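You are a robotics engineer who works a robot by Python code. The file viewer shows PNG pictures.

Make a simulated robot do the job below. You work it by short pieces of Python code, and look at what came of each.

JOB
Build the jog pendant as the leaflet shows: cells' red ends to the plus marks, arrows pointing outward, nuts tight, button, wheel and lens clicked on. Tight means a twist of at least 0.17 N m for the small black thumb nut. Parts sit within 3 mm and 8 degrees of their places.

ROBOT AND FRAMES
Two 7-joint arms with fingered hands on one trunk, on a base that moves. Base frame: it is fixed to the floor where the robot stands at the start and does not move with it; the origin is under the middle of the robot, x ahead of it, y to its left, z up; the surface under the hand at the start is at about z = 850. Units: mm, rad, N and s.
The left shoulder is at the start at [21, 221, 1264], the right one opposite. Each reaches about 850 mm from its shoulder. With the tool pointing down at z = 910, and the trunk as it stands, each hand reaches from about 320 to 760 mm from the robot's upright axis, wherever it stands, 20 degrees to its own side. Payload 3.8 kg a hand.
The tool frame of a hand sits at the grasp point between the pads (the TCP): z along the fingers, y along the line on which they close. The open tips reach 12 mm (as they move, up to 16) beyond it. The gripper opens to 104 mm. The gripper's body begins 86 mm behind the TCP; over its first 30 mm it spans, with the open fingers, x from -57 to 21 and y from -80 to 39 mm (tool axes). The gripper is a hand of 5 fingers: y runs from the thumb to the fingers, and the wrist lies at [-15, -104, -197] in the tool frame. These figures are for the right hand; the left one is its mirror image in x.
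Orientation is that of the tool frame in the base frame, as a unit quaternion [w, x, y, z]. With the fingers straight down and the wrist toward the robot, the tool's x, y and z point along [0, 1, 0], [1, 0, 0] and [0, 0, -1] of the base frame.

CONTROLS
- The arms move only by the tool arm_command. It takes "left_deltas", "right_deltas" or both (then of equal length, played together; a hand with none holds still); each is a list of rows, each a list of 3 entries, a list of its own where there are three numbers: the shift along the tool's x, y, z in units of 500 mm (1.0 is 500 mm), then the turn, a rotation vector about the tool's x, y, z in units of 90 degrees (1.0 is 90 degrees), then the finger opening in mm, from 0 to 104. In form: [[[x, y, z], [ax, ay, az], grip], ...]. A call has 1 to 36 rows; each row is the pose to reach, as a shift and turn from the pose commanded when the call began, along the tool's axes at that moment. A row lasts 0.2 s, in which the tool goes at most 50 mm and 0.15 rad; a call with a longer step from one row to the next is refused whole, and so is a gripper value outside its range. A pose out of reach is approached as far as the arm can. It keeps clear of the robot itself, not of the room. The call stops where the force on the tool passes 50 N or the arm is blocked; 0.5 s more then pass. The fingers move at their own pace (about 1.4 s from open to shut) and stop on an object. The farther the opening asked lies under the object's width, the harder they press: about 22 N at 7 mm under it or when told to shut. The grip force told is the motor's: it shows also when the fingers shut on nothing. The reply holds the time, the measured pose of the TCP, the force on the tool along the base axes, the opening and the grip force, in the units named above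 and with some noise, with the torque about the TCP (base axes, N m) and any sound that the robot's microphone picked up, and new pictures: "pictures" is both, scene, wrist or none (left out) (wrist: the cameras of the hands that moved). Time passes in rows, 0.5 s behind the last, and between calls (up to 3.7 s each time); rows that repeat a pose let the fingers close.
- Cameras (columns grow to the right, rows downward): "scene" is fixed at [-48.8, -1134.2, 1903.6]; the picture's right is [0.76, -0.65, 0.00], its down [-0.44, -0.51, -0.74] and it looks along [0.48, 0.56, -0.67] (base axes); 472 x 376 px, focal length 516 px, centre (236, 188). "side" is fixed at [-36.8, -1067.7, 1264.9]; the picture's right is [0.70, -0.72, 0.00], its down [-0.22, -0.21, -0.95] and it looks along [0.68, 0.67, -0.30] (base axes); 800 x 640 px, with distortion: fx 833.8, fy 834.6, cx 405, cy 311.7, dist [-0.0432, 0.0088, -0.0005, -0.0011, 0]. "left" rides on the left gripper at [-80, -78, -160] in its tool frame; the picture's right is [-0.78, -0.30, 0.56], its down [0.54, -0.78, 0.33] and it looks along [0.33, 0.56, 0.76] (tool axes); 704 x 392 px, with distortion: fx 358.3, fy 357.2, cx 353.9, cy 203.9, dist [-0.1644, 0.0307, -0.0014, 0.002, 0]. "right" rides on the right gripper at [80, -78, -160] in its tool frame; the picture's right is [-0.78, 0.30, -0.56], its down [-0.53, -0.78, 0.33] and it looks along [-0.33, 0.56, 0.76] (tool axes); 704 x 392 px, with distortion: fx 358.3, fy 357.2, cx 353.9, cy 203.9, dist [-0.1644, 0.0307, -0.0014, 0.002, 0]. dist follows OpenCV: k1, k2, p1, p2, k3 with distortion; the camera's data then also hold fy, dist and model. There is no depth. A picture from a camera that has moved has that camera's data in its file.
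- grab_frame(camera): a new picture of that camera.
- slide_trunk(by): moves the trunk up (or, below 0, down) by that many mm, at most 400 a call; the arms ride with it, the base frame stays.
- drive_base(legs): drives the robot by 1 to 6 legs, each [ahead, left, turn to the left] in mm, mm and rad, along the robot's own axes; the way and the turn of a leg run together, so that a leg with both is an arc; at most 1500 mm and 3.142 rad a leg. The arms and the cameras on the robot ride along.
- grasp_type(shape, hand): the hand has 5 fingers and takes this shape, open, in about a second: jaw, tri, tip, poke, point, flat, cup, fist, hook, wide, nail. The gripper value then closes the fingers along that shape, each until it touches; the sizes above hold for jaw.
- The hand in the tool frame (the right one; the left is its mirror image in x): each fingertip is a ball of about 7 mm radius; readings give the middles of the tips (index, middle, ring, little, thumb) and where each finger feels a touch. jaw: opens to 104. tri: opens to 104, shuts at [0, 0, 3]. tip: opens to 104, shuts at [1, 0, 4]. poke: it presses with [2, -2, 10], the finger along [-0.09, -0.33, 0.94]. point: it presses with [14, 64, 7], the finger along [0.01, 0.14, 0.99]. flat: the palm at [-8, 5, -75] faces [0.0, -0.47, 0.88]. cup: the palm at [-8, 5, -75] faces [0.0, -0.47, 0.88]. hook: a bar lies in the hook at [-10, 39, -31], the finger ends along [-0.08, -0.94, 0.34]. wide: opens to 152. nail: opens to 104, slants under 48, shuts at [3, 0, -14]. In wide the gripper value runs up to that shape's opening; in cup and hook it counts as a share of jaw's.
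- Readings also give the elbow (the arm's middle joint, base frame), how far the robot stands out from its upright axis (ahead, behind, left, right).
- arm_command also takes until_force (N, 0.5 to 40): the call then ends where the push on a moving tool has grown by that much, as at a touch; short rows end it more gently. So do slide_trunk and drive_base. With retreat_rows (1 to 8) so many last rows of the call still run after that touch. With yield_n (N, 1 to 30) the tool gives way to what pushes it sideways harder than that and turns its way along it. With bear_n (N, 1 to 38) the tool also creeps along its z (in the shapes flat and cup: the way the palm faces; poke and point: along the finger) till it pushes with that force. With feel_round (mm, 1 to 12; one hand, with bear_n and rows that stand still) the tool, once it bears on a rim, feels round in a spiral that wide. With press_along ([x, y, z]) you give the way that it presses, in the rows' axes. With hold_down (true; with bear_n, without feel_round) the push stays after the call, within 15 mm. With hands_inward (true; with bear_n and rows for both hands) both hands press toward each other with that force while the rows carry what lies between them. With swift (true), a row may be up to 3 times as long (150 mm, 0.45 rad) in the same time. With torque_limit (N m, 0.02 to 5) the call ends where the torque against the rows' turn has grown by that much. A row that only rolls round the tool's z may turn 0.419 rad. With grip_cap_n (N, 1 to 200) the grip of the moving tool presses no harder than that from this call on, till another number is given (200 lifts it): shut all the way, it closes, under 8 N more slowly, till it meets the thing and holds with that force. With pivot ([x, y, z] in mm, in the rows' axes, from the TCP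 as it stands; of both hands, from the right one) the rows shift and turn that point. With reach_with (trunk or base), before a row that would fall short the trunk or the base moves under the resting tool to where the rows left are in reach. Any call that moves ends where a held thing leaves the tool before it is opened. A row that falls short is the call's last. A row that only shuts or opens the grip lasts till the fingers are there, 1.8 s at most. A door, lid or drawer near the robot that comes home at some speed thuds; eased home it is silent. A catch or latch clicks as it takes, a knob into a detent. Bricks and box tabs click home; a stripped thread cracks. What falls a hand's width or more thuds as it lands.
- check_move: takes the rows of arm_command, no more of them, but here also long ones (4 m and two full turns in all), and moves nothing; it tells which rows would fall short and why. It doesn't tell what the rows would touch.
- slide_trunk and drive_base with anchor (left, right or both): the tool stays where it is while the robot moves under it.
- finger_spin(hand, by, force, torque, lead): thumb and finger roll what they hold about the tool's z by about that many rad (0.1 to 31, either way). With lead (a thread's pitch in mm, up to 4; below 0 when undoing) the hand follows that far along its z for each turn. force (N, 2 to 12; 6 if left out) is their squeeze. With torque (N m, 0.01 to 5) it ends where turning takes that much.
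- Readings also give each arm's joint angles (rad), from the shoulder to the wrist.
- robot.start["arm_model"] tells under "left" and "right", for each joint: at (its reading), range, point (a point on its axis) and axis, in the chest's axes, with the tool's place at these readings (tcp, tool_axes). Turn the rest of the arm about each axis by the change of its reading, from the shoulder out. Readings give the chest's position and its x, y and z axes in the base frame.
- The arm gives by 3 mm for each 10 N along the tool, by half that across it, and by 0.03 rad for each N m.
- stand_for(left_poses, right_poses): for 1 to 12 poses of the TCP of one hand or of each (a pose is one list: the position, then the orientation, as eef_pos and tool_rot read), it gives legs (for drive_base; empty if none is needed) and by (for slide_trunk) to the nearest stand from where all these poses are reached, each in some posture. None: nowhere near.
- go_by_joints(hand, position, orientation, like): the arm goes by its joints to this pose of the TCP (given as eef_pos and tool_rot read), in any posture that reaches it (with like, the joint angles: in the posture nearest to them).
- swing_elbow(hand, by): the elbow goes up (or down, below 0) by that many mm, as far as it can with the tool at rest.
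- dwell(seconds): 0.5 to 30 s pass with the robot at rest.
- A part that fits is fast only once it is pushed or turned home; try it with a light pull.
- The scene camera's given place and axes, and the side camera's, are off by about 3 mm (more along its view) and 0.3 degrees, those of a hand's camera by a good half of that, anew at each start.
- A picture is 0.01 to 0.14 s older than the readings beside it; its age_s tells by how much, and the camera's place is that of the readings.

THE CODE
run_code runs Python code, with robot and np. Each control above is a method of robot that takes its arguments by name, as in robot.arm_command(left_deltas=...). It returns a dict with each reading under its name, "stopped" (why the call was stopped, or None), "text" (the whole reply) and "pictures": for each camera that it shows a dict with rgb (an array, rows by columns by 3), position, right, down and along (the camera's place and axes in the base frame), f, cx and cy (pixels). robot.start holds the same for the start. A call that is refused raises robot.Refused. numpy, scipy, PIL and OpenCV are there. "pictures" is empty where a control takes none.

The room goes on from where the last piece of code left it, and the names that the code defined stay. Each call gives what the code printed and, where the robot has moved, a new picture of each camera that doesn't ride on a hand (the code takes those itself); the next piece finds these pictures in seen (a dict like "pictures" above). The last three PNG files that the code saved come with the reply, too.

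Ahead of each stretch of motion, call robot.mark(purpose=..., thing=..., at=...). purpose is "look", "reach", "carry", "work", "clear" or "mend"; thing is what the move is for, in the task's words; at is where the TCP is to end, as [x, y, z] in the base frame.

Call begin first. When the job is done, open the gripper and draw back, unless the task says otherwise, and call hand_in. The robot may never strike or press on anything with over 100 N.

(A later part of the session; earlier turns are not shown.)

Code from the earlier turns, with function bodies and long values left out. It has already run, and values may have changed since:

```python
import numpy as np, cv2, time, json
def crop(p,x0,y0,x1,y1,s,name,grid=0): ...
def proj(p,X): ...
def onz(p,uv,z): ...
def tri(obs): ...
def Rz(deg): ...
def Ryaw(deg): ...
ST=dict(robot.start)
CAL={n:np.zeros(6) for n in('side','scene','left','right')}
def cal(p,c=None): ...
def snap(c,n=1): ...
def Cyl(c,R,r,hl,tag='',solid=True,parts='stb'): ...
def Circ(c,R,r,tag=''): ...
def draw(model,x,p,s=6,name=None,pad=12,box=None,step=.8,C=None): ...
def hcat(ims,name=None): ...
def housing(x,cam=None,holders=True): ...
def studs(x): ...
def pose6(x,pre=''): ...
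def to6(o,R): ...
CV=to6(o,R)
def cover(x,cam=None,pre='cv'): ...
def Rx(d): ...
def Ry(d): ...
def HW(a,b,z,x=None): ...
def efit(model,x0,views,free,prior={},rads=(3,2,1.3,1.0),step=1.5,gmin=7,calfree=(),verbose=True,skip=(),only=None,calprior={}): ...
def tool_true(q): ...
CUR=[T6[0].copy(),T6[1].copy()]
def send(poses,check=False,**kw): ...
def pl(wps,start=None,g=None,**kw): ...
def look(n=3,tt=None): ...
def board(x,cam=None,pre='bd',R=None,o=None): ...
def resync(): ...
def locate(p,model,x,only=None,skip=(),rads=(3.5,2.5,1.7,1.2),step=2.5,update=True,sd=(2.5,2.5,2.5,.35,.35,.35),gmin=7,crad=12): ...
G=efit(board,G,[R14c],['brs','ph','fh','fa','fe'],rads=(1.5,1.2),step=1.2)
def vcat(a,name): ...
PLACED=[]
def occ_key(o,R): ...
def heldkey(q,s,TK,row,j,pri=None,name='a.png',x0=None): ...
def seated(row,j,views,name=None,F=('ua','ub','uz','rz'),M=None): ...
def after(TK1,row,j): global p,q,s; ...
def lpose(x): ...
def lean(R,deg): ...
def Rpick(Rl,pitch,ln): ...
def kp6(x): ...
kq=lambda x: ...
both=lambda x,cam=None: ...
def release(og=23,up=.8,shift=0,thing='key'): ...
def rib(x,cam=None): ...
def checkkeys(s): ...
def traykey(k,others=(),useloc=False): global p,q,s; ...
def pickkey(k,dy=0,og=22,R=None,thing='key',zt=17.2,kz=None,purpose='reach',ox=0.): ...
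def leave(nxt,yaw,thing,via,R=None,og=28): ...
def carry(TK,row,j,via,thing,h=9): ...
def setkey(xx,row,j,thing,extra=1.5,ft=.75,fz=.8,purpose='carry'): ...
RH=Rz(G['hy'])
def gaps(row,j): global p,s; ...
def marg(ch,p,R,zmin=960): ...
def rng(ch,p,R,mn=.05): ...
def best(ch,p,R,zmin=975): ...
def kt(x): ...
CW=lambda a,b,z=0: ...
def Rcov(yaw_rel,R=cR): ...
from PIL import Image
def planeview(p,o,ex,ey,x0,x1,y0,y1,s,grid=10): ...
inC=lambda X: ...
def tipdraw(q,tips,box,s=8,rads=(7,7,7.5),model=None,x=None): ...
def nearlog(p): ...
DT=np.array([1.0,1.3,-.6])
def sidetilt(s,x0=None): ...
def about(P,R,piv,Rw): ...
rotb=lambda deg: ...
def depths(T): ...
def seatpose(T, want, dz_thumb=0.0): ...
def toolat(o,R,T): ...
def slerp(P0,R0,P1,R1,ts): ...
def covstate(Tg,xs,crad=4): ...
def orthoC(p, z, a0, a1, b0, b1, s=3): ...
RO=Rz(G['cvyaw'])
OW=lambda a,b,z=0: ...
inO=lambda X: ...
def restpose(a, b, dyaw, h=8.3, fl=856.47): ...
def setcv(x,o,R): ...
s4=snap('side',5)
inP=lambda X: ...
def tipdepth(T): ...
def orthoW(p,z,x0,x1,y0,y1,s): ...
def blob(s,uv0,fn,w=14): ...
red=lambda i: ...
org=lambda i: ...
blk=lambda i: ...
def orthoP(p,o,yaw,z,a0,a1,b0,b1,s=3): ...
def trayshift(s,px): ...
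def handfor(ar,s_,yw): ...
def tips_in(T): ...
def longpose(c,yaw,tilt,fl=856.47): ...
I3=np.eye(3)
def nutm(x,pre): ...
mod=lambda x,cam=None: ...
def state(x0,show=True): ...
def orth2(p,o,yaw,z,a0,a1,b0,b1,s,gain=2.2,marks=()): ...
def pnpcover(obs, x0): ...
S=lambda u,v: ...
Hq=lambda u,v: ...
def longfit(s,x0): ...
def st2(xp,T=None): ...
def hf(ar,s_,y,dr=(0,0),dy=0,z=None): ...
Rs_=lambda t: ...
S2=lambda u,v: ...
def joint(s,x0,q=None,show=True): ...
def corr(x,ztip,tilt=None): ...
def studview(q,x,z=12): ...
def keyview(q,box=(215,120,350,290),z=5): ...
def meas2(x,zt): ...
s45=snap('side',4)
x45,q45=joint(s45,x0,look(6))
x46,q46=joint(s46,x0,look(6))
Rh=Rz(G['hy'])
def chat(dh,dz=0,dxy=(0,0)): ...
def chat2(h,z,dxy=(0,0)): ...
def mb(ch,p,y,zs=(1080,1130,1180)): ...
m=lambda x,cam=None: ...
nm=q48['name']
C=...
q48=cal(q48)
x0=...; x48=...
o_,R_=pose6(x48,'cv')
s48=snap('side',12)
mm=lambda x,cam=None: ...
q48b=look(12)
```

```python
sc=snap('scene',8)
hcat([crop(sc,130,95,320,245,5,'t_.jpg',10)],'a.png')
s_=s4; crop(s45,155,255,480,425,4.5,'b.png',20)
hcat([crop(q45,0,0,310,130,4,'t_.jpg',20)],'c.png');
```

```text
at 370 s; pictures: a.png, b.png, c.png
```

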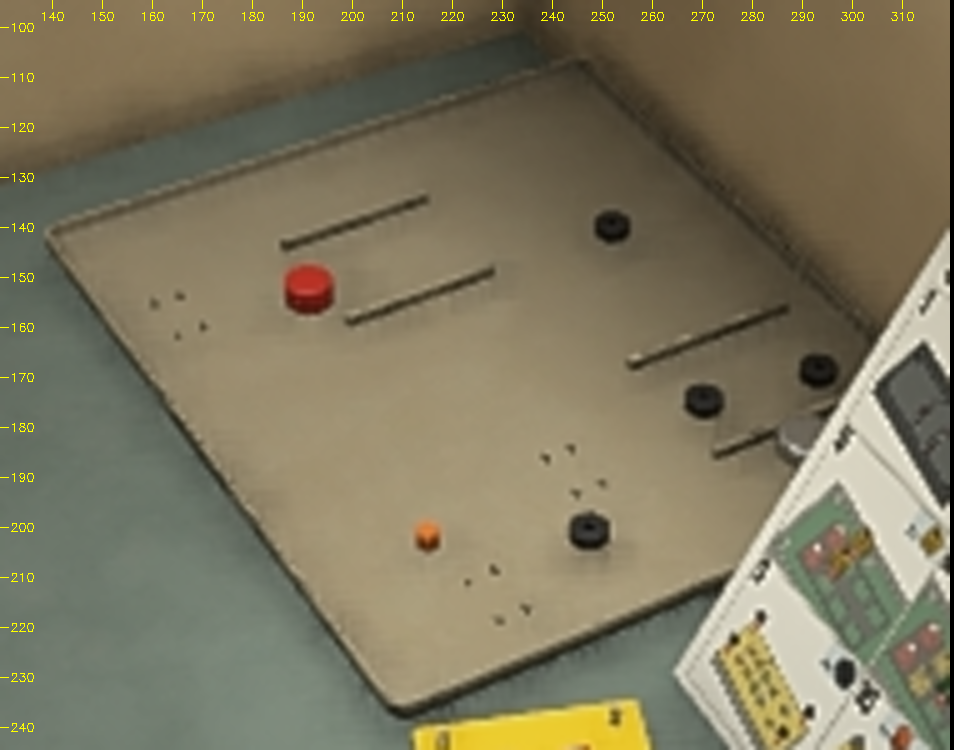

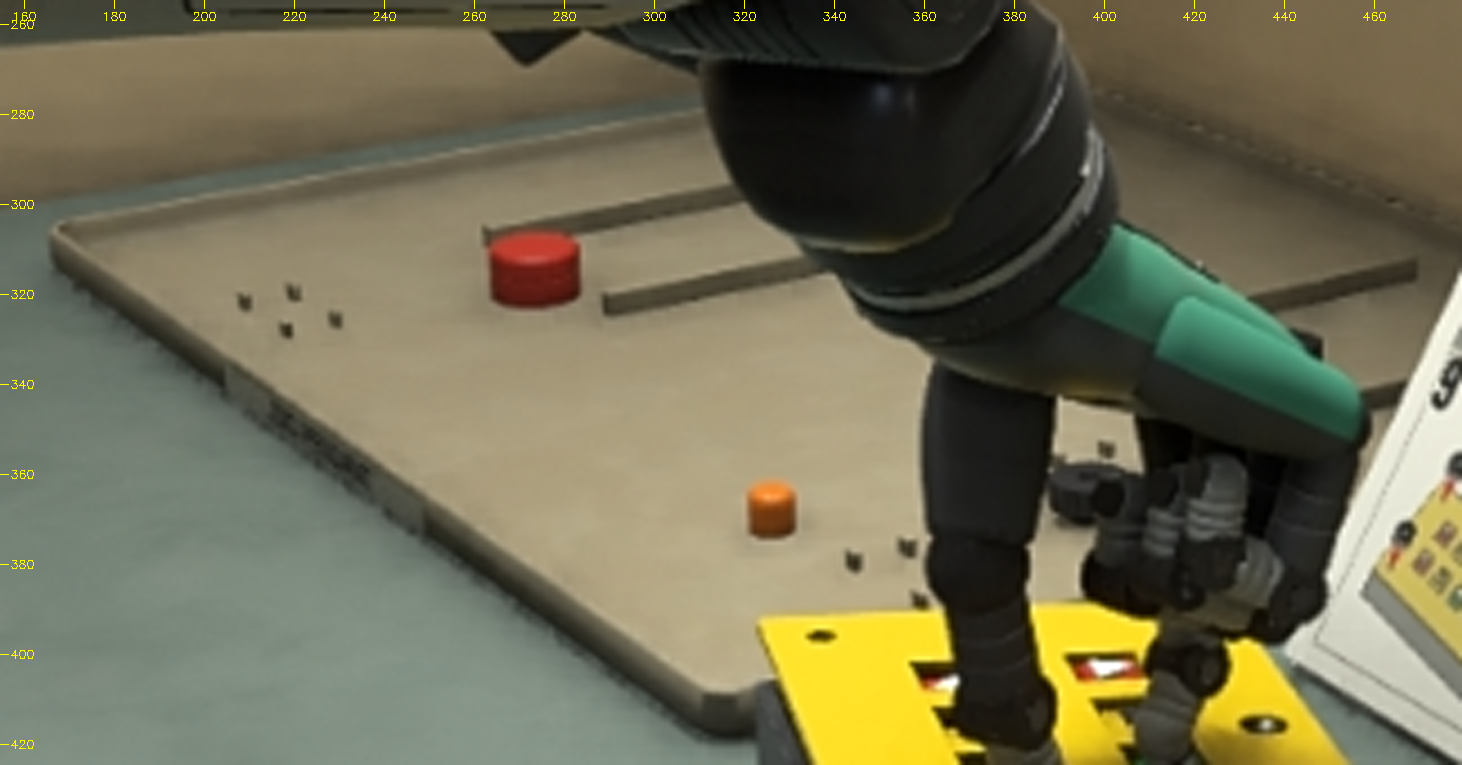

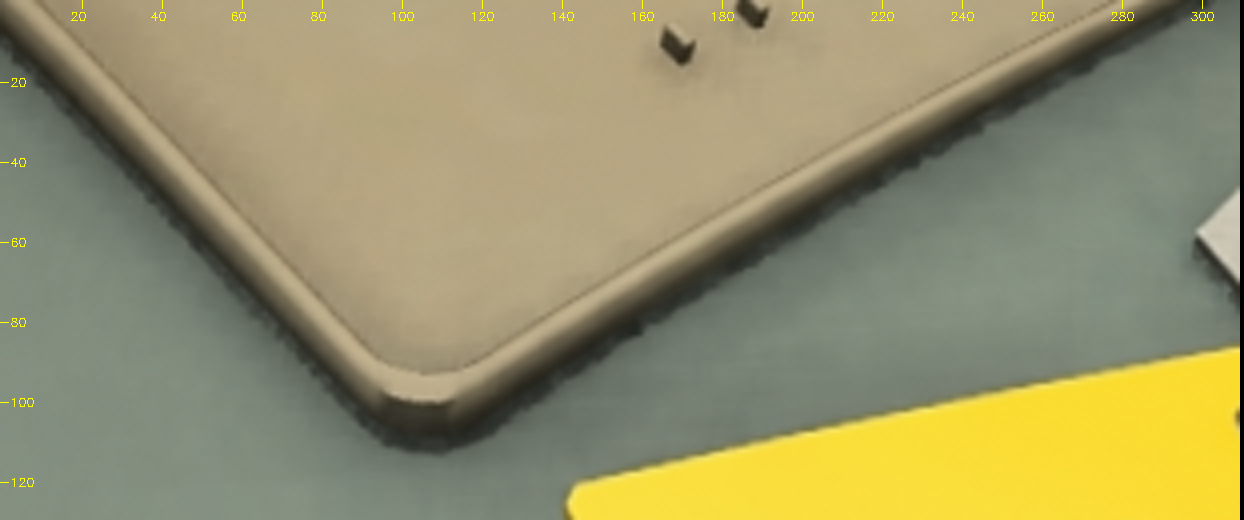

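```python
Cn=tri([(q45,np.array([104.,96.5])),(s45,np.array([315.,409.5]))]); print('near',Cn)
for nm,u in[('left',(139.3,141)),('far',(245.5,106.2)),('near',(209.5,235.3))]:
    w=onz(sc,np.array(u),863); print(nm,w.round(1),(RO.T@(w-OW(0,0)))[:2].round(1))
for nm,u in[('left',(167,306)),('near',(315,409.5)),('front mid',(240,356))]:
    w=onz(s45,np.array(u),863); print('side',nm,w.round(1),(RO.T@(w-OW(0,0)))[:2].round(1))
for u in[(10,5),(60,58),(200,52),(280,4)]:
    w=onz(q45,np.array(u,float),863); print('hand',w.round(1),(RO.T@(w-OW(0,0)))[:2].round(1))
s0=robot.start['pictures']; print(s0.keys())
s0s=dict(s0['side'],name='side'); s0s=cal(s0s)
hcat([crop(s0s,130,255,480,430,3.5,'t_.jpg',20)],'a.png');
```

```text
near (array([ 527.3 , -371.27,  863.14]), [array([ 0., -0.]), array([-0.,  0.])])
left [617.9 112.2 863. ] [-235.4 -134.4]
far [1025.6   37.8  863. ] [-245.7  279.9]
near [ 528.4 -370.7  863. ] [ 255.6 -123.5]
side left [620.2 114.6 863. ] [-238.2 -132.7]
side near [ 527.5 -371.   863. ] [ 256.1 -124.3]
side front mid [ 569.3 -162.   863. ] [  43.  -126.1]
hand [ 539.  -291.8  863. ] [ 176.2 -129.3]
hand [ 530.5 -335.9  863. ] [ 221.1 -128.6]
hand [ 596.4 -392.6  863. ] [263.2 -52.5]
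hand [ 689.7 -407.3  863. ] [258.5  41.8]
dict_keys(['scene', 'right', 'left', 'side'])
at 370 s; pictures: a.png
```

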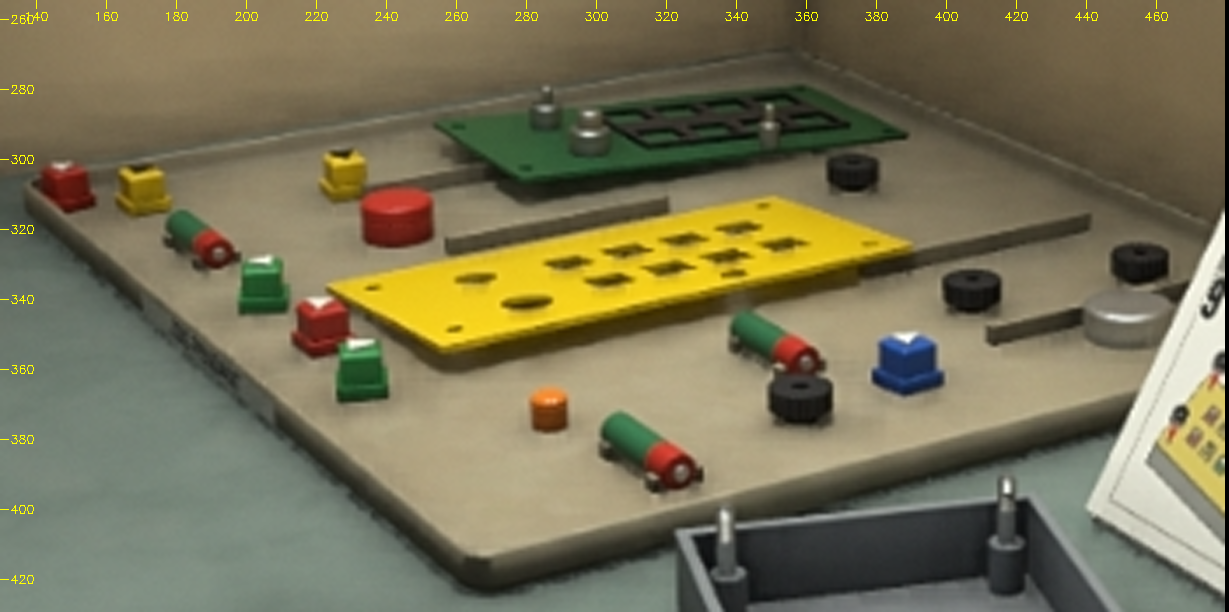

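```python
for nm,u in[('near0',(267,415)),('left0',(138.5,309))]:
    w=onz(s0s,np.array(u,float),863); print(nm,w.round(1),(RO.T@(w-OW(0,0)))[:2].round(1))
Rp=Ryaw(-20); bi=np.array([1.,22.3,3.0])
Pt=OW(-16,-133.5+14,865.9)-Rp@bi; print(Pt)
robot.mark(purpose='mend',thing='tray',at=Pt.round(1).tolist())
rows=pl([(CUR[0]+[-8,6,28],CUR[1],29),(Pt+[-15,-40,50],Rp,29),(Pt+[0,0,18],Rp,29)],v=42,rnd=25)
r=send(rows,check=True); resync()
s49=snap('side',4); q49=look(3)
x0=setcv(x46,HW(0,0,887.6),Rz(G['hy'])); x49=efit(cover,x0,[s49],['cv'+k for k in CV],rads=(2,1.2,1),step=1.5,skip=('khole','shole'),prior={'cvx':.4,'cvy':.4,'cvyaw':.2})
hcat([draw(cover,x49,s49,4,box=(310,380,510,545)),orth2(q49,OW(0,0),-101.77,863,-70,40,-180,-70,6,gain=1.2)],'a.png');
```

```text
near0 [ 478.9 -343.3  863. ] [ 238.9 -177.6]
left0 [579.2 133.2 863. ] [-248.  -176.6]
[566.48 -98.92 868.9 ]
15 rows: right hand would fall short: row 6, 7, 8, 9 (row 6: joint 4 at its end (1 is at the shoulder); short by 30.0 mm and 0.035 rad; another posture of the arm reaches the last pose; with reach_with the robot looks for a place from which the rows are in reach)
Traceback (most recent call last):
  File "code272", line 7, in <module>
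    r=send(rows,check=True); resync()
  File "code39", line 17, in send
    if not c['text'].startswith('every row'): print(len(rows),'rows:',short(c['text'])); raise RuntimeError('not in reach')
                                                                                         ^^^^^^^^^^^^^^^^^^^^^^^^^^^^^^^^^^
RuntimeError: not in reach
at 370 s; pictures: scene, side
```

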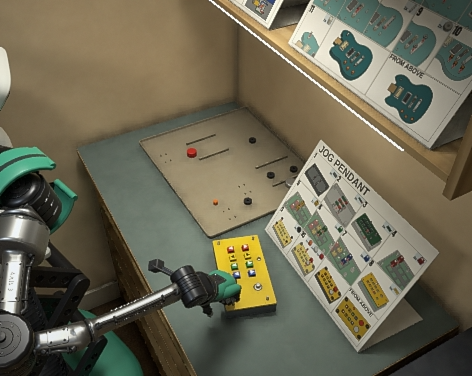

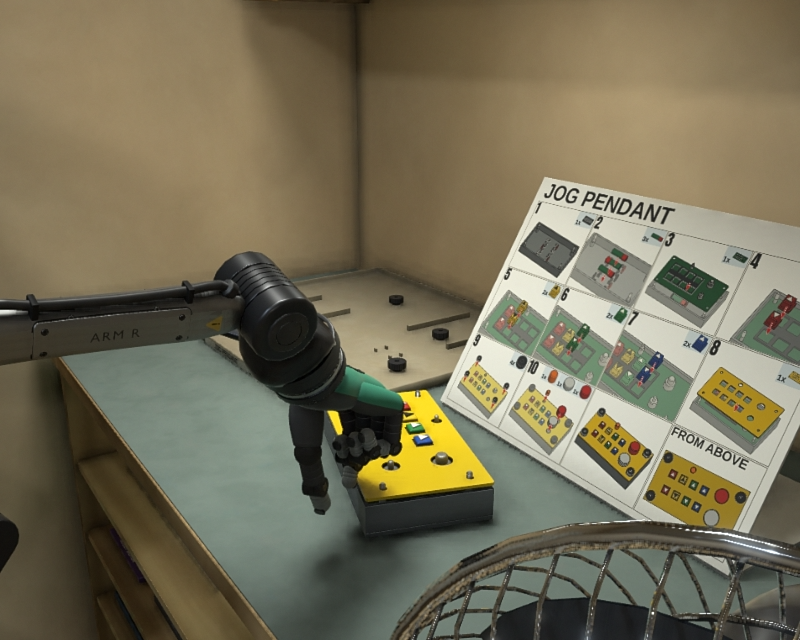

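```python
rows=pl([(CUR[0]+[4,6,28],CUR[1],29),(np.array([490,-450,938.]),Ryaw(8),29),(np.array([555,-280,930.]),Ryaw(-8),29),(Pt+[0,-25,35],Rp,29),(Pt+[0,0,18],Rp,29)],v=42,rnd=25)
r=send(rows,check=True); resync()
s49=snap('side',4); q49=look(3)
x0=setcv(x46,HW(0,0,887.6),Rz(G['hy'])); x49=efit(cover,x0,[s49],['cv'+k for k in CV],rads=(2,1.2,1),step=1.5,skip=('khole','shole'),prior={'cvx':.4,'cvy':.4,'cvyaw':.2})
hcat([draw(cover,x49,s49,4,box=(310,380,510,545)),orth2(q49,OW(0,0),-101.77,863,-70,40,-180,-70,6,gain=1.2)],'a.png');
```

```text
t 373.0 stopped: None | pos [563.6, -95.8, 890.3] F [0.3, -0.3, -0.3] T [0.0, -0.04, -0.01] w 27.9 gf 0.0 | q [1.703, 0.408, -1.918, 1.85, 0.897, -1.468, 1.993] elbow [411.8, -384.8, 1193.7]
   > right joints allow a turn about the tool's z of: [1.396, -1.222]
   aim [566.48 -98.92 886.9 ] cam-aim [-1.75  2.11  4.15] eef-aim [-2.88  3.12  3.4 ] turn [0.26 0.1  0.59] 15 rows; tips [0.2, 20.0, 4.0] [-0.5, -23.1, 2.6]
cvx=503.45(0.29) cvy=-532.80(0.28) cvz=888.06(0.21) cvyaw=-30.75(0.09) cvrx=0.13(0.04) cvry=-0.27(0.11) [side n=254 e=0.15]
at 373 s; pictures: scene, side, a.png
```

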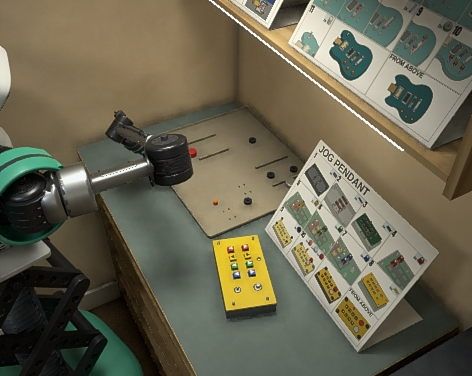

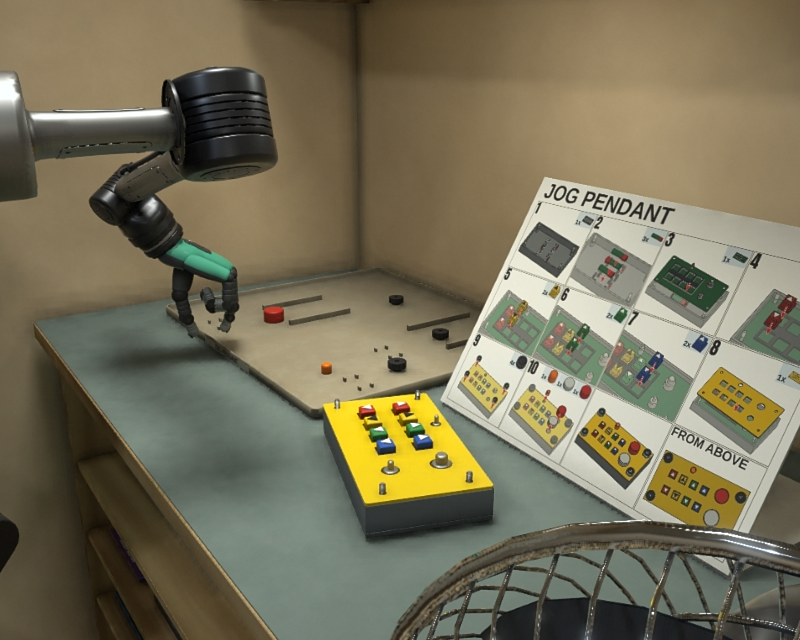

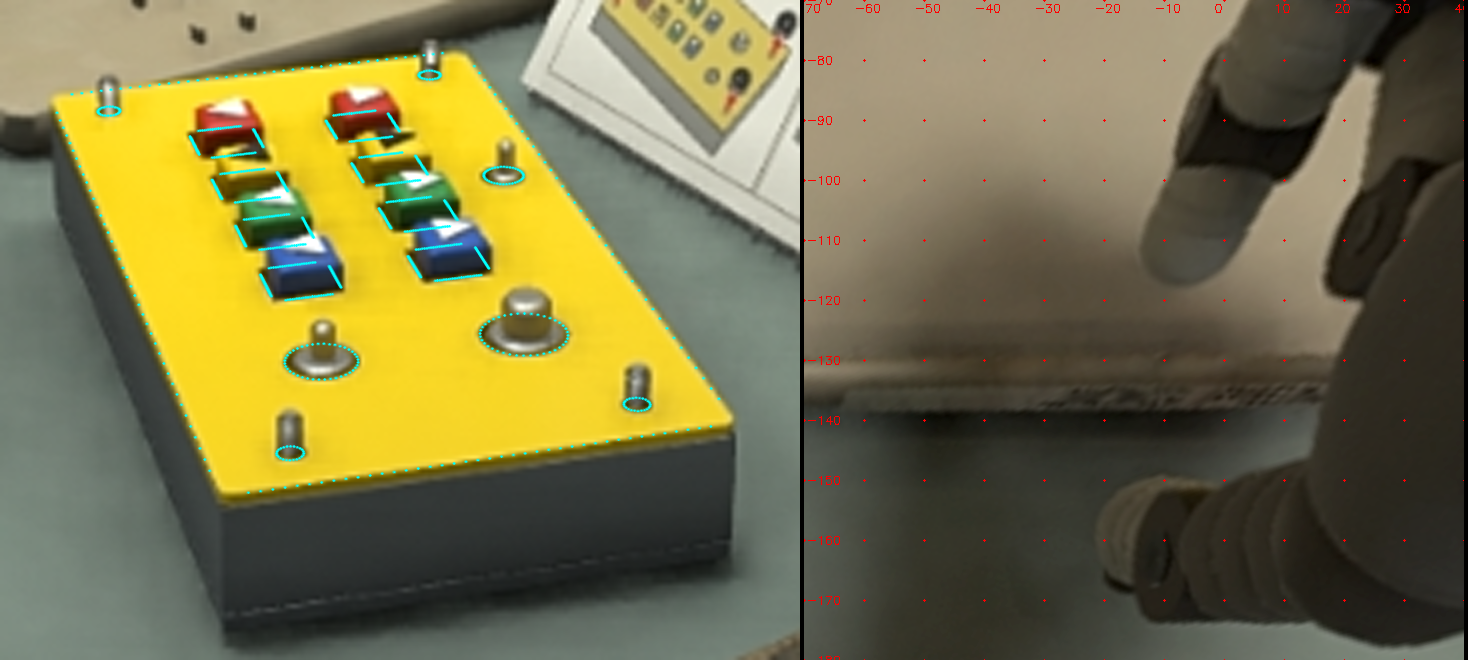

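```python
print(CUR[0])
r=send(pl([(Pt+[0,0,5],Rp,29)],v=9,ease=False)+pl([(Pt-[0,0,2],Rp,29)],start=(Pt+[0,0,5],Rp),v=2.4,ease=False),until_force=2.0); print(r.get('right_touch'))
```

```text
[564.72 -97.75 888.87]
t 374.5 stopped: None | pos [566.3, -97.3, 866.4] F [-0.4, 0.5, 1.1] T [-0.01, -0.02, 0.0] w 27.9 gf 0.0 | q [1.66, 0.396, -1.937, 1.815, 0.857, -1.445, 2.011] elbow [414.0, -380.3, 1184.7]
   > right_touch: [[2.7, 23.3, 11.7], -, -, -, -]
   > right joints allow a turn about the tool's z of: [1.571, -1.222]
   aim [566.48 -98.92 866.9 ] cam-aim [1.06 1.14 0.61] eef-aim [-0.18  1.62 -0.5 ] turn [0.22 0.24 0.14] 5 rows; tips [0.2, 20.0, 4.0] [-0.5, -23.1, 2.6]
[[2.7, 23.3, 11.7], None, None, None, None]
at 375 s; pictures: scene, side
```

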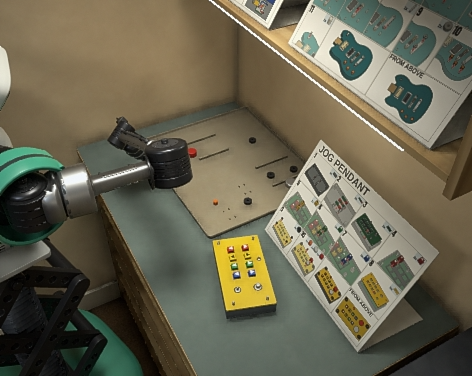

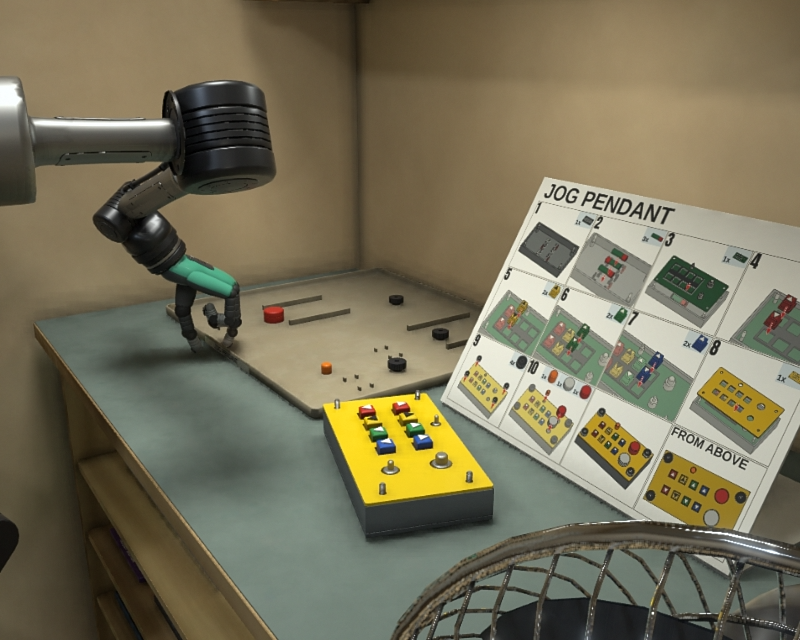

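```python
Pq=CUR[0]+RO@[-15,-54,0]
robot.mark(purpose='mend',thing='tray',at=Pq.round(1).tolist())
r=send(pl([(Pq,Rp,29)],v=5),check=True,until_force=15); print(r.get('right_touch'))
s50=snap('side',4); trayshift(s50,[(245,317),(288,372),(359,369)])
crop(s50,130,255,480,430,3.5,'a.png',20);
```

```text
t 377.4 stopped: None | pos [517.1, -71.5, 868.4] F [2.8, -0.1, 1.1] T [0.01, -0.06, 0.0] w 27.0 gf 0.0 | q [1.646, 0.326, -1.932, 1.909, 0.859, -1.552, 2.138] elbow [416.2, -361.0, 1178.9]
   > right_touch: [[0.2, 16.9, 5.6], -, -, -, -]
   > right joints allow a turn about the tool's z of: [1.222, -1.396]
   aim [516.67 -73.22 866.9 ] cam-aim [ 0.31 -0.11  1.54] eef-aim [0.43 1.72 1.5 ] turn [0.33 0.09 0.21] 13 rows; tips [0.2, 20.0, 4.0] [-0.5, -23.1, 2.6]
[[0.2, 16.9, 5.6], None, None, None, None]
button [-2.1 -1.3  0. ] old frame [ 1.7 -1.8  0. ] 2.5
lens [-1.6 -4.2  0. ] old frame [ 4.5 -0.7  0. ] 4.5
nut1 [-0.1 -3.5  0. ] old frame [3.5 0.6 0. ] 3.5
at 377 s; pictures: scene, side, a.png
```

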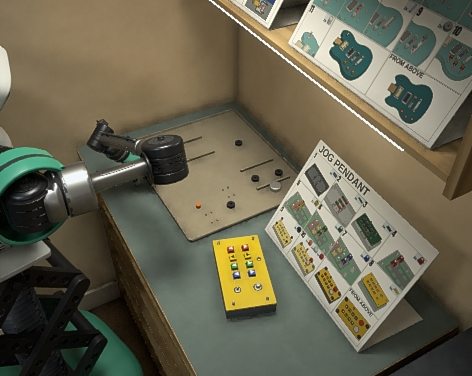

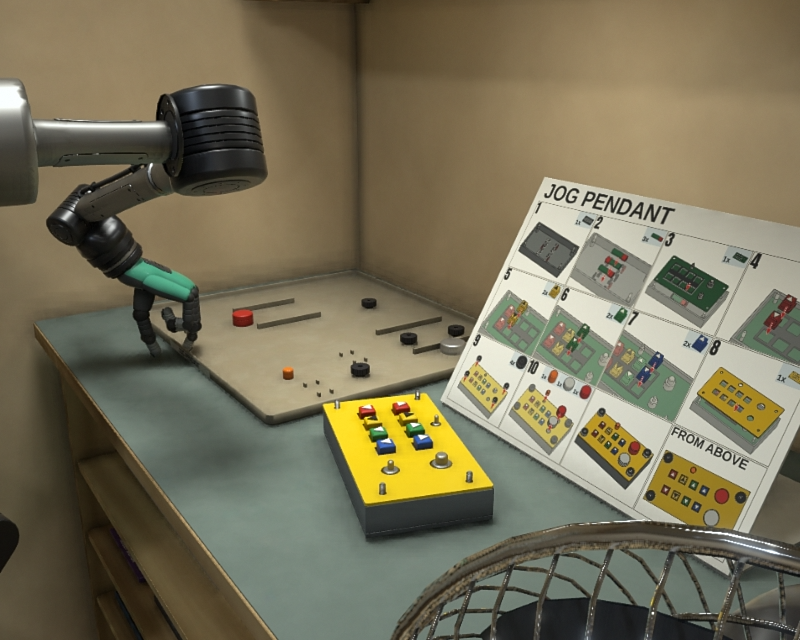

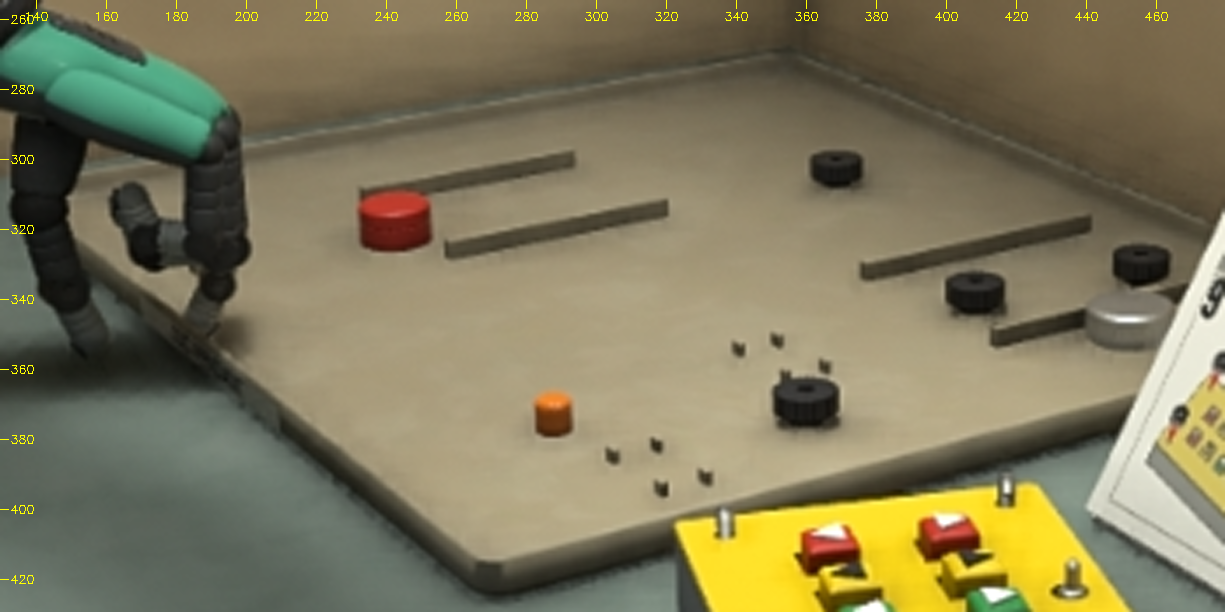

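```python
s50=snap('side',10); sc50=snap('scene',10)
def nutm(x,pre):
    c=np.array([x[pre+'x'],x[pre+'y'],x['nz']])
    return [Cyl(c-[0,0,x['nh']/2],I3,x['nr'],x['nh']/2,'nut',parts='stb'),Circ(c,I3,x['nb'],'nhole')]
xn=dict(G,nr=12.1,nh=9.,nb=3.4,nz=869.8)
Sx=lambda u,v:np.array([130+u/3.5-.5,255+v/3.5-.5])
for n,u in {'n1':Sx(806,389),'n2':Sx(975,280),'n3':Sx(1141,252),'n4':Sx(836,158)}.items():
    w=onz(s50,u,869.8); xn[n+'x'],xn[n+'y']=w[:2]
mod=lambda x,cam=None:sum([nutm(x,n) for n in('n1','n2','n3','n4')],[])
xn=efit(mod,xn,[s50,sc50],[n+k for n in('n1','n2','n3','n4') for k in'xy']+['nh'],rads=(2,1.3,1),step=1,gmin=5)
for u in[(738,353),(777,345),(825,370),(785,380),(612,460),(656,449),(661,493),(705,481)]: print('peg',onz(s50,Sx(*u),857).round(0),end=' ')
hcat([draw(mod,xn,s50,8,box=(335,290,475,385))],'a.png');
```

```text
n1x=647.95(0.35) n1y=-318.47(0.37) n2x=779.74(0.45) n2y=-279.06(0.44) n3x=854.53(0.45) n3y=-305.27(0.41) n4x=859.29(0.56) n4y=-111.70(0.58) nh=7.80(0.31) [side n=378 e=0.14] [scene n=387 e=0.17]
peg [ 678. -246.  857.] peg [ 695. -251.  857.] peg [ 689. -285.  857.] peg [ 671. -282.  857.] peg [ 573. -296.  857.] peg [ 591. -299.  857.] peg [ 566. -331.  857.] peg [ 584. -334.  857.]
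at 377 s; pictures: a.png
```

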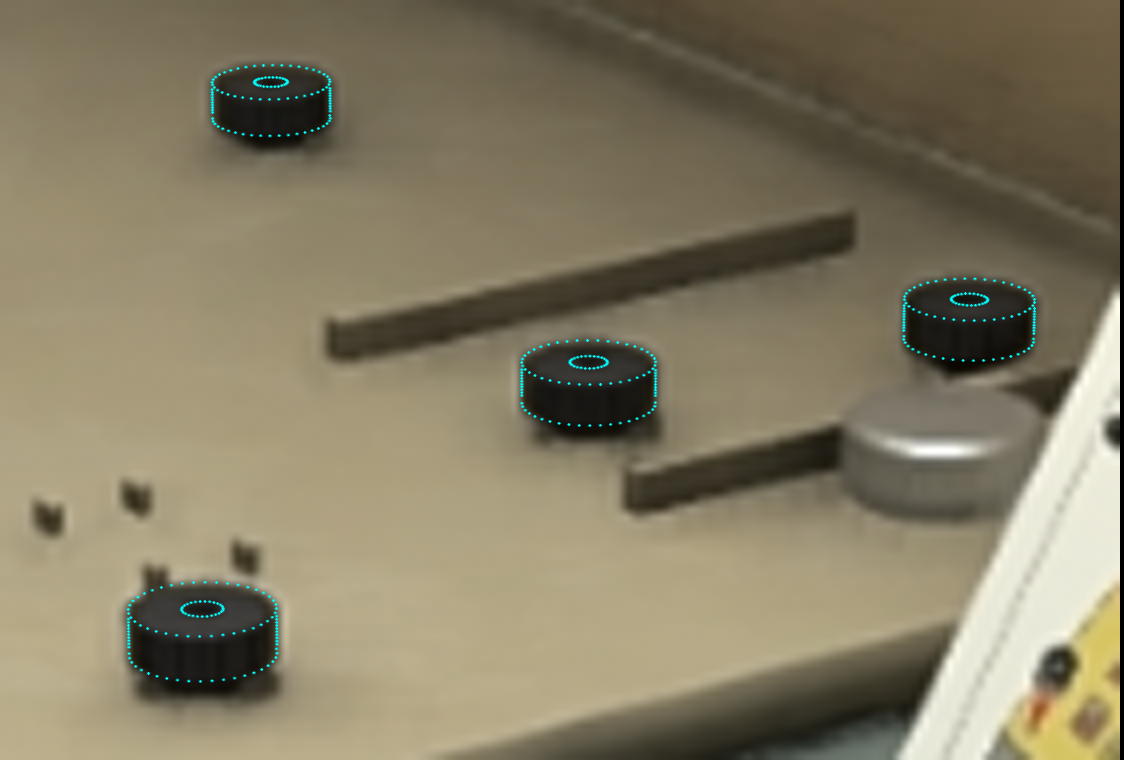

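```python
NG=np.array([1.3,.8,-.7])   # nut's top centre in the tool frame when gripped
def nutpos(n): return np.array([xn[n+'x'],xn[n+'y'],xn['nz']])
Rn=Ryaw(20); Pn1=nutpos('n1')-Rn@NG; print(Pn1)
robot.mark(purpose='reach',thing='thumb nut',at=Pn1.round(1).tolist())
rows=pl([(CUR[0]+RO@[0,4,0]+[0,0,22],CUR[1],29),(np.array([590,-200,915.]),Ryaw(0),38),(Pn1+[0,0,24],Rn,38)],v=40,rnd=18)
r=send(rows,check=True,grip_cap_n=10); resync()
def nutloc(n,update=True):
    mod1=lambda x,cam=None:nutm(x,n)
    q=locate(look(4),mod1,xn,update=update,crad=10,step=1,sd=(3,3,2,.15,.15,.15),gmin=5)
    return q,mod1
q,mod1=nutloc('n1')
tt=np.array(ST['right_fingertips'])[[0,4]]+DT+[0,0,-.2]
Image.fromarray(tipdraw(q,tt,(250,190,420,370),5,model=mod1,x=xn)).save('a.png')
```

```text
[ 647.64 -319.97  869.1 ]
t 379.7 stopped: None | pos [648.0, -317.7, 892.7] F [-0.6, 0.1, -0.6] T [0.0, 0.02, -0.02] w 35.1 gf 0.2 | q [1.864, 1.08, -2.117, 1.756, 1.225, -0.609, 0.607] elbow [309.0, -546.6, 1208.3]
   > right joints allow a turn about the tool's z of: [3.142, -0.175]
   aim [ 647.64 -319.97  893.1 ] cam-aim [ 0.91  0.38 -1.18] eef-aim [ 0.36  2.27 -0.4 ] turn [0.18 0.13 0.33] 9 rows; tips [0.1, 26.3, 4.2] [-0.2, -26.3, 2.5]
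 [v94 n=96 e=0.21]
   cal v94 [ 1.38  0.78  1.44  0.    0.04 -0.01] sd [0.56 0.57 0.86 0.15 0.15 0.15]
   true-aim [ 1.32 -1.73 -0.52] turn [-0.03 -0.03 -0.  ]
at 380 s; pictures: scene, side, a.png
```

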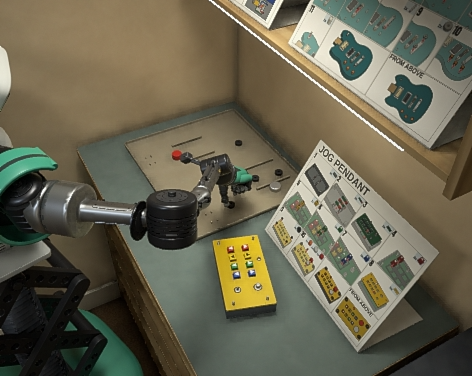

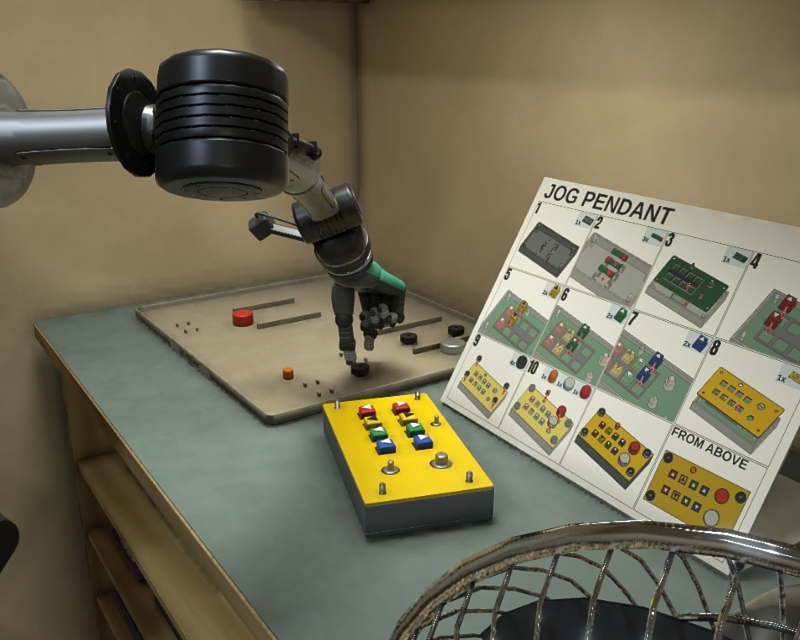

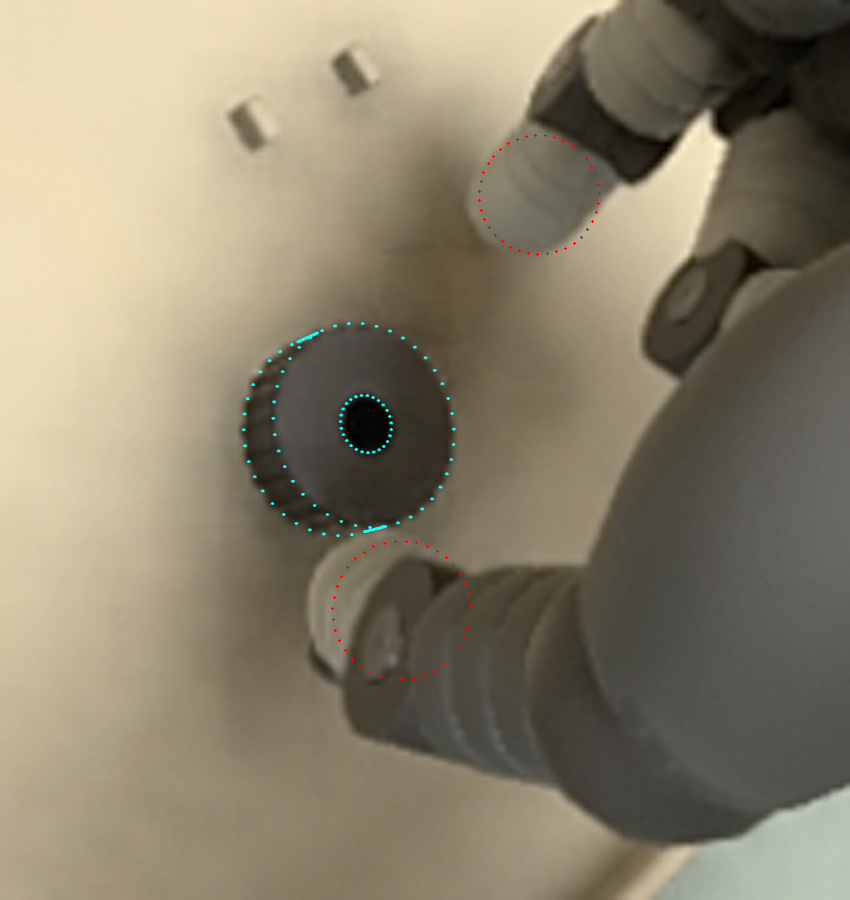

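```python
NG=np.array([2.,.8,-.7]); Pn1=nutpos('n1')-Rn@NG
rows=pl([(Pn1+[0,0,12],Rn,38),(Pn1,Rn,38)],v=8,rnd=4)+[(Pn1,Rn,10)]*4
r=send(rows,check=True,grip_cap_n=10); print(r.get('right_touch'))
def nutin(x,pre='u'):
    o,R=pose6(x,pre)
    return [Cyl(o-R[:,2]*x['nh']/2,R,x['nr'],x['nh']/2,'nut',parts='stb'),Circ(o,R,x['nb'],'nhole')]
def nuthand(T0,show=True,crad=3,**kw):
    p=look(5); q=cal(p); T_=tool_true(q); x=dict(xn); x.update({'u'+k:float(v) for k,v in to6(T_[0]+T_[1]@T0[0],T_[1]@T0[1]).items()})
    m_=lambda x,cam=None:nutin(x)
    x=efit(m_,x,[q],['ux','uy','uz','urx','ury'],rads=(3,2,1.3,1),step=1,gmin=4,prior={'uz':.7,'urx':2,'ury':2},**kw); o_,R_=pose6(x,'u')
    T1=(T_[1].T@(o_-T_[0]),T_[1].T@R_); print('   nut in tool',T1[0].round(2),'axis',T1[1][:,2].round(3),'tilt',round(np.degrees(np.arccos(abs(T1[1][2,2]))),1))
    if show: Image.fromarray(tipdraw(p,np.array(ST['right_fingertips'])[[0,4]]+DT+[1,0,-.2],(290,200,410,340),6,model=m_,x=x)).save('a.png')
    return T1
TN0=(NG,Rn.T@Rz(20)); TN=nuthand(TN0)
```

```text
t 382.8 stopped: None | pos [644.2, -316.8, 869.0] F [-0.2, -1.3, 0.9] T [0.02, 0.02, -0.02] w 18.5 gf 10.1 | q [1.81, 1.065, -2.121, 1.74, 1.162, -0.569, 0.656] elbow [310.2, -542.4, 1200.3]
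   > right_mean force: [0.08, -0.21, 0.11]
   > right_touch: [[-0.5, 13.4, 3.8], -, -, -, [-0.6, -11.9, 3.2]]
   > right joints allow a turn about the tool's z of: [3.142, 0.0]
   aim [ 647.88 -320.62  869.1 ] cam-aim [-0.8   3.61 -1.64] eef-aim [-3.68  3.82 -0.1 ] turn [0.27 0.01 0.34] 9 rows; tips [-0.3, 17.4, 4.2] [-0.1, -17.1, 2.7]
[[-0.5, 13.4, 3.8], None, None, None, [-0.6, -11.9, 3.2]]
ux=648.89(0.39) uy=-319.25(0.20) uz=870.01(0.59) urx=-0.08(0.97) ury=1.87(1.27) [cur n=66 e=0.27]
   nut in tool [ 0.94  1.42 -0.91] axis [ 0.    0.03 -1.  ] tilt 1.9
at 383 s; pictures: scene, side, a.png
```

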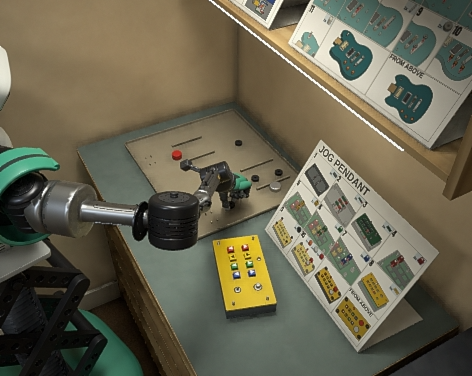

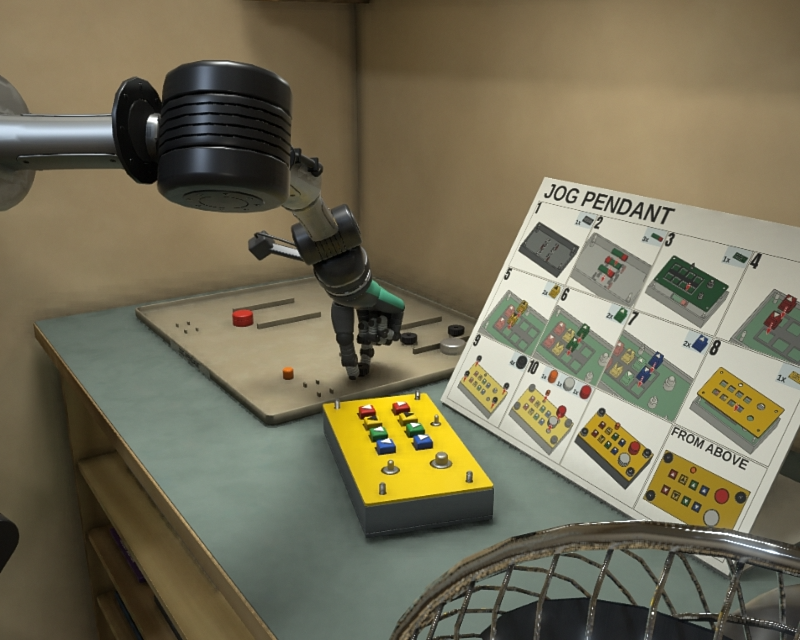

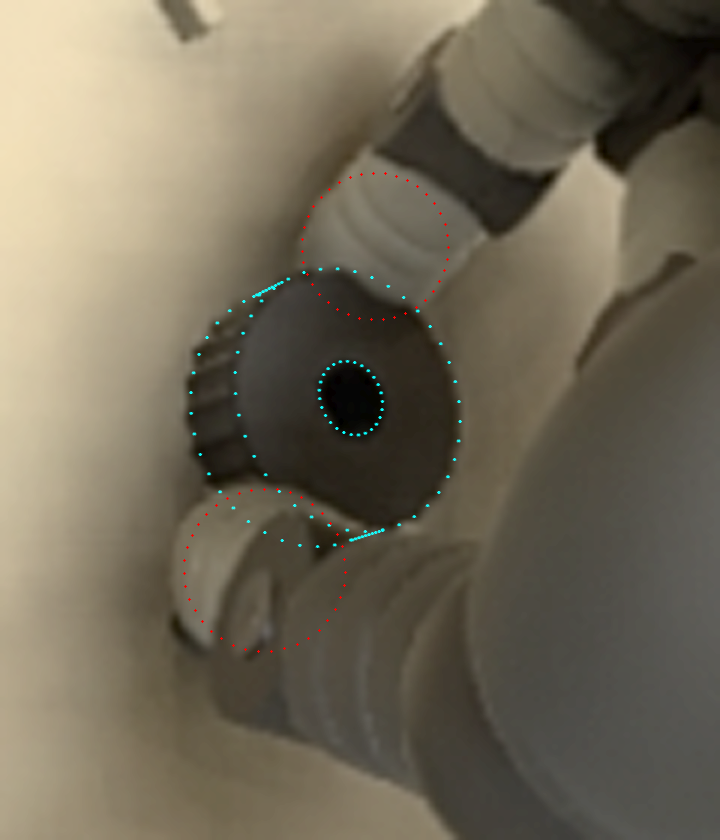

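```python
TN=(TN[0],TN0[1]); NH=13.3
def overstud(ab,gap,R,T): return HW(ab[0],ab[1],897.5+gap+NH)-R@T[0]
SNL,SNR,SFL,SFR=(-41,-96),(41,-96),(-46,96),(46,96)
Ph=overstud(SNL,9,Rn,TN)
robot.mark(purpose='carry',thing='thumb nut',at=overstud(SNL,0,Rn,TN).round(1).tolist())
rows=pl([(CUR[0]+[0,0,30],Rn,10),(np.array([590,-385,932.]),Rn,10),(Ph+[15,18,10],Rn,10),(Ph,Rn,10)],v=40,rnd=22)
r=send(rows,check=True); print(r.get('right_touch')); resync()
TN=nuthand(TN)
XS=setcv(G,HW(0,0,887.9),Rz(G['hy'])); XS.update({k:G[k] for k in G if k.startswith('bd')})
def prod(x,cam=None):
    pr=[p for p in cover(x) if p['tag'] not in('khole','shole')]+[p for p in housing(x,holders=False) if p['tag'] in('','corner')]
    for a,b in studs(x): pr.append(Cyl(HW(a,b,892.3),RH,2.96,4.2,'stud',parts='s')); pr.append(Circ(HW(a,b,897.5),RH,2.15,'stip'))
    for o_,R_ in PLACED: pr+=occ_key(o_,R_)
    return pr
def heldmask(q,T,r=14):
    P_,R_=q['cur']; mk=q['mask'].copy() if 'mask' in q else None; t=np.linspace(0,6.28,24)[:,None]; e=np.c_[np.cos(t),np.sin(t),0*t]
    pts=np.vstack([proj(q,P_+(T[0]+r*e+[0,0,z])@R_.T) for z in(-1,9)]+[proj(q,P_+(T[0]+8.5*e+[0,0,14])@R_.T)])
    m_=np.zeros(q['rgb'].shape[:2],np.uint8); cv2.fillConvexPoly(m_,cv2.convexHull(pts.astype(np.float32)).astype(np.int32),1); return m_
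q=look(4); Image.fromarray(draw(prod,XS,q,2,box=(150,0,560,392))).save('b.png')
```

```text
t 385.6 stopped: None | pos [415.5, -593.2, 917.7] F [-0.4, -1.0, 0.1] T [-0.01, 0.02, 0.02] w 18.4 gf 9.3 | q [2.023, 2.232, -1.983, 1.972, 1.674, -0.991, -0.6] elbow [1.0, -569.4, 1128.4]
   > right_touch: [[-0.1, 12.5, 4.3], -, -, -, [-0.2, -12.2, 3.6]]
   > right joints allow a turn about the tool's z of: [2.967, -2.793]
   aim [ 418.27 -595.58  918.89] cam-aim [-2.59  1.89 -0.56] eef-aim [-2.77  2.38 -1.19] turn [0.34 0.11 0.3 ] 11 rows; tips [-0.3, 17.4, 4.2] [-0.1, -17.1, 2.7]
[[-0.1, 12.5, 4.3], None, None, None, [-0.2, -12.2, 3.6]]
ux=418.20(0.37) uy=-593.61(0.19) uz=919.67(0.57) urx=-0.17(0.91) ury=1.86(1.11) [cur n=66 e=0.28]
   nut in tool [ 0.86  1.41 -1.18] axis [ 0.    0.03 -1.  ] tilt 1.9
at 386 s; pictures: scene, side, a.png, b.png
```

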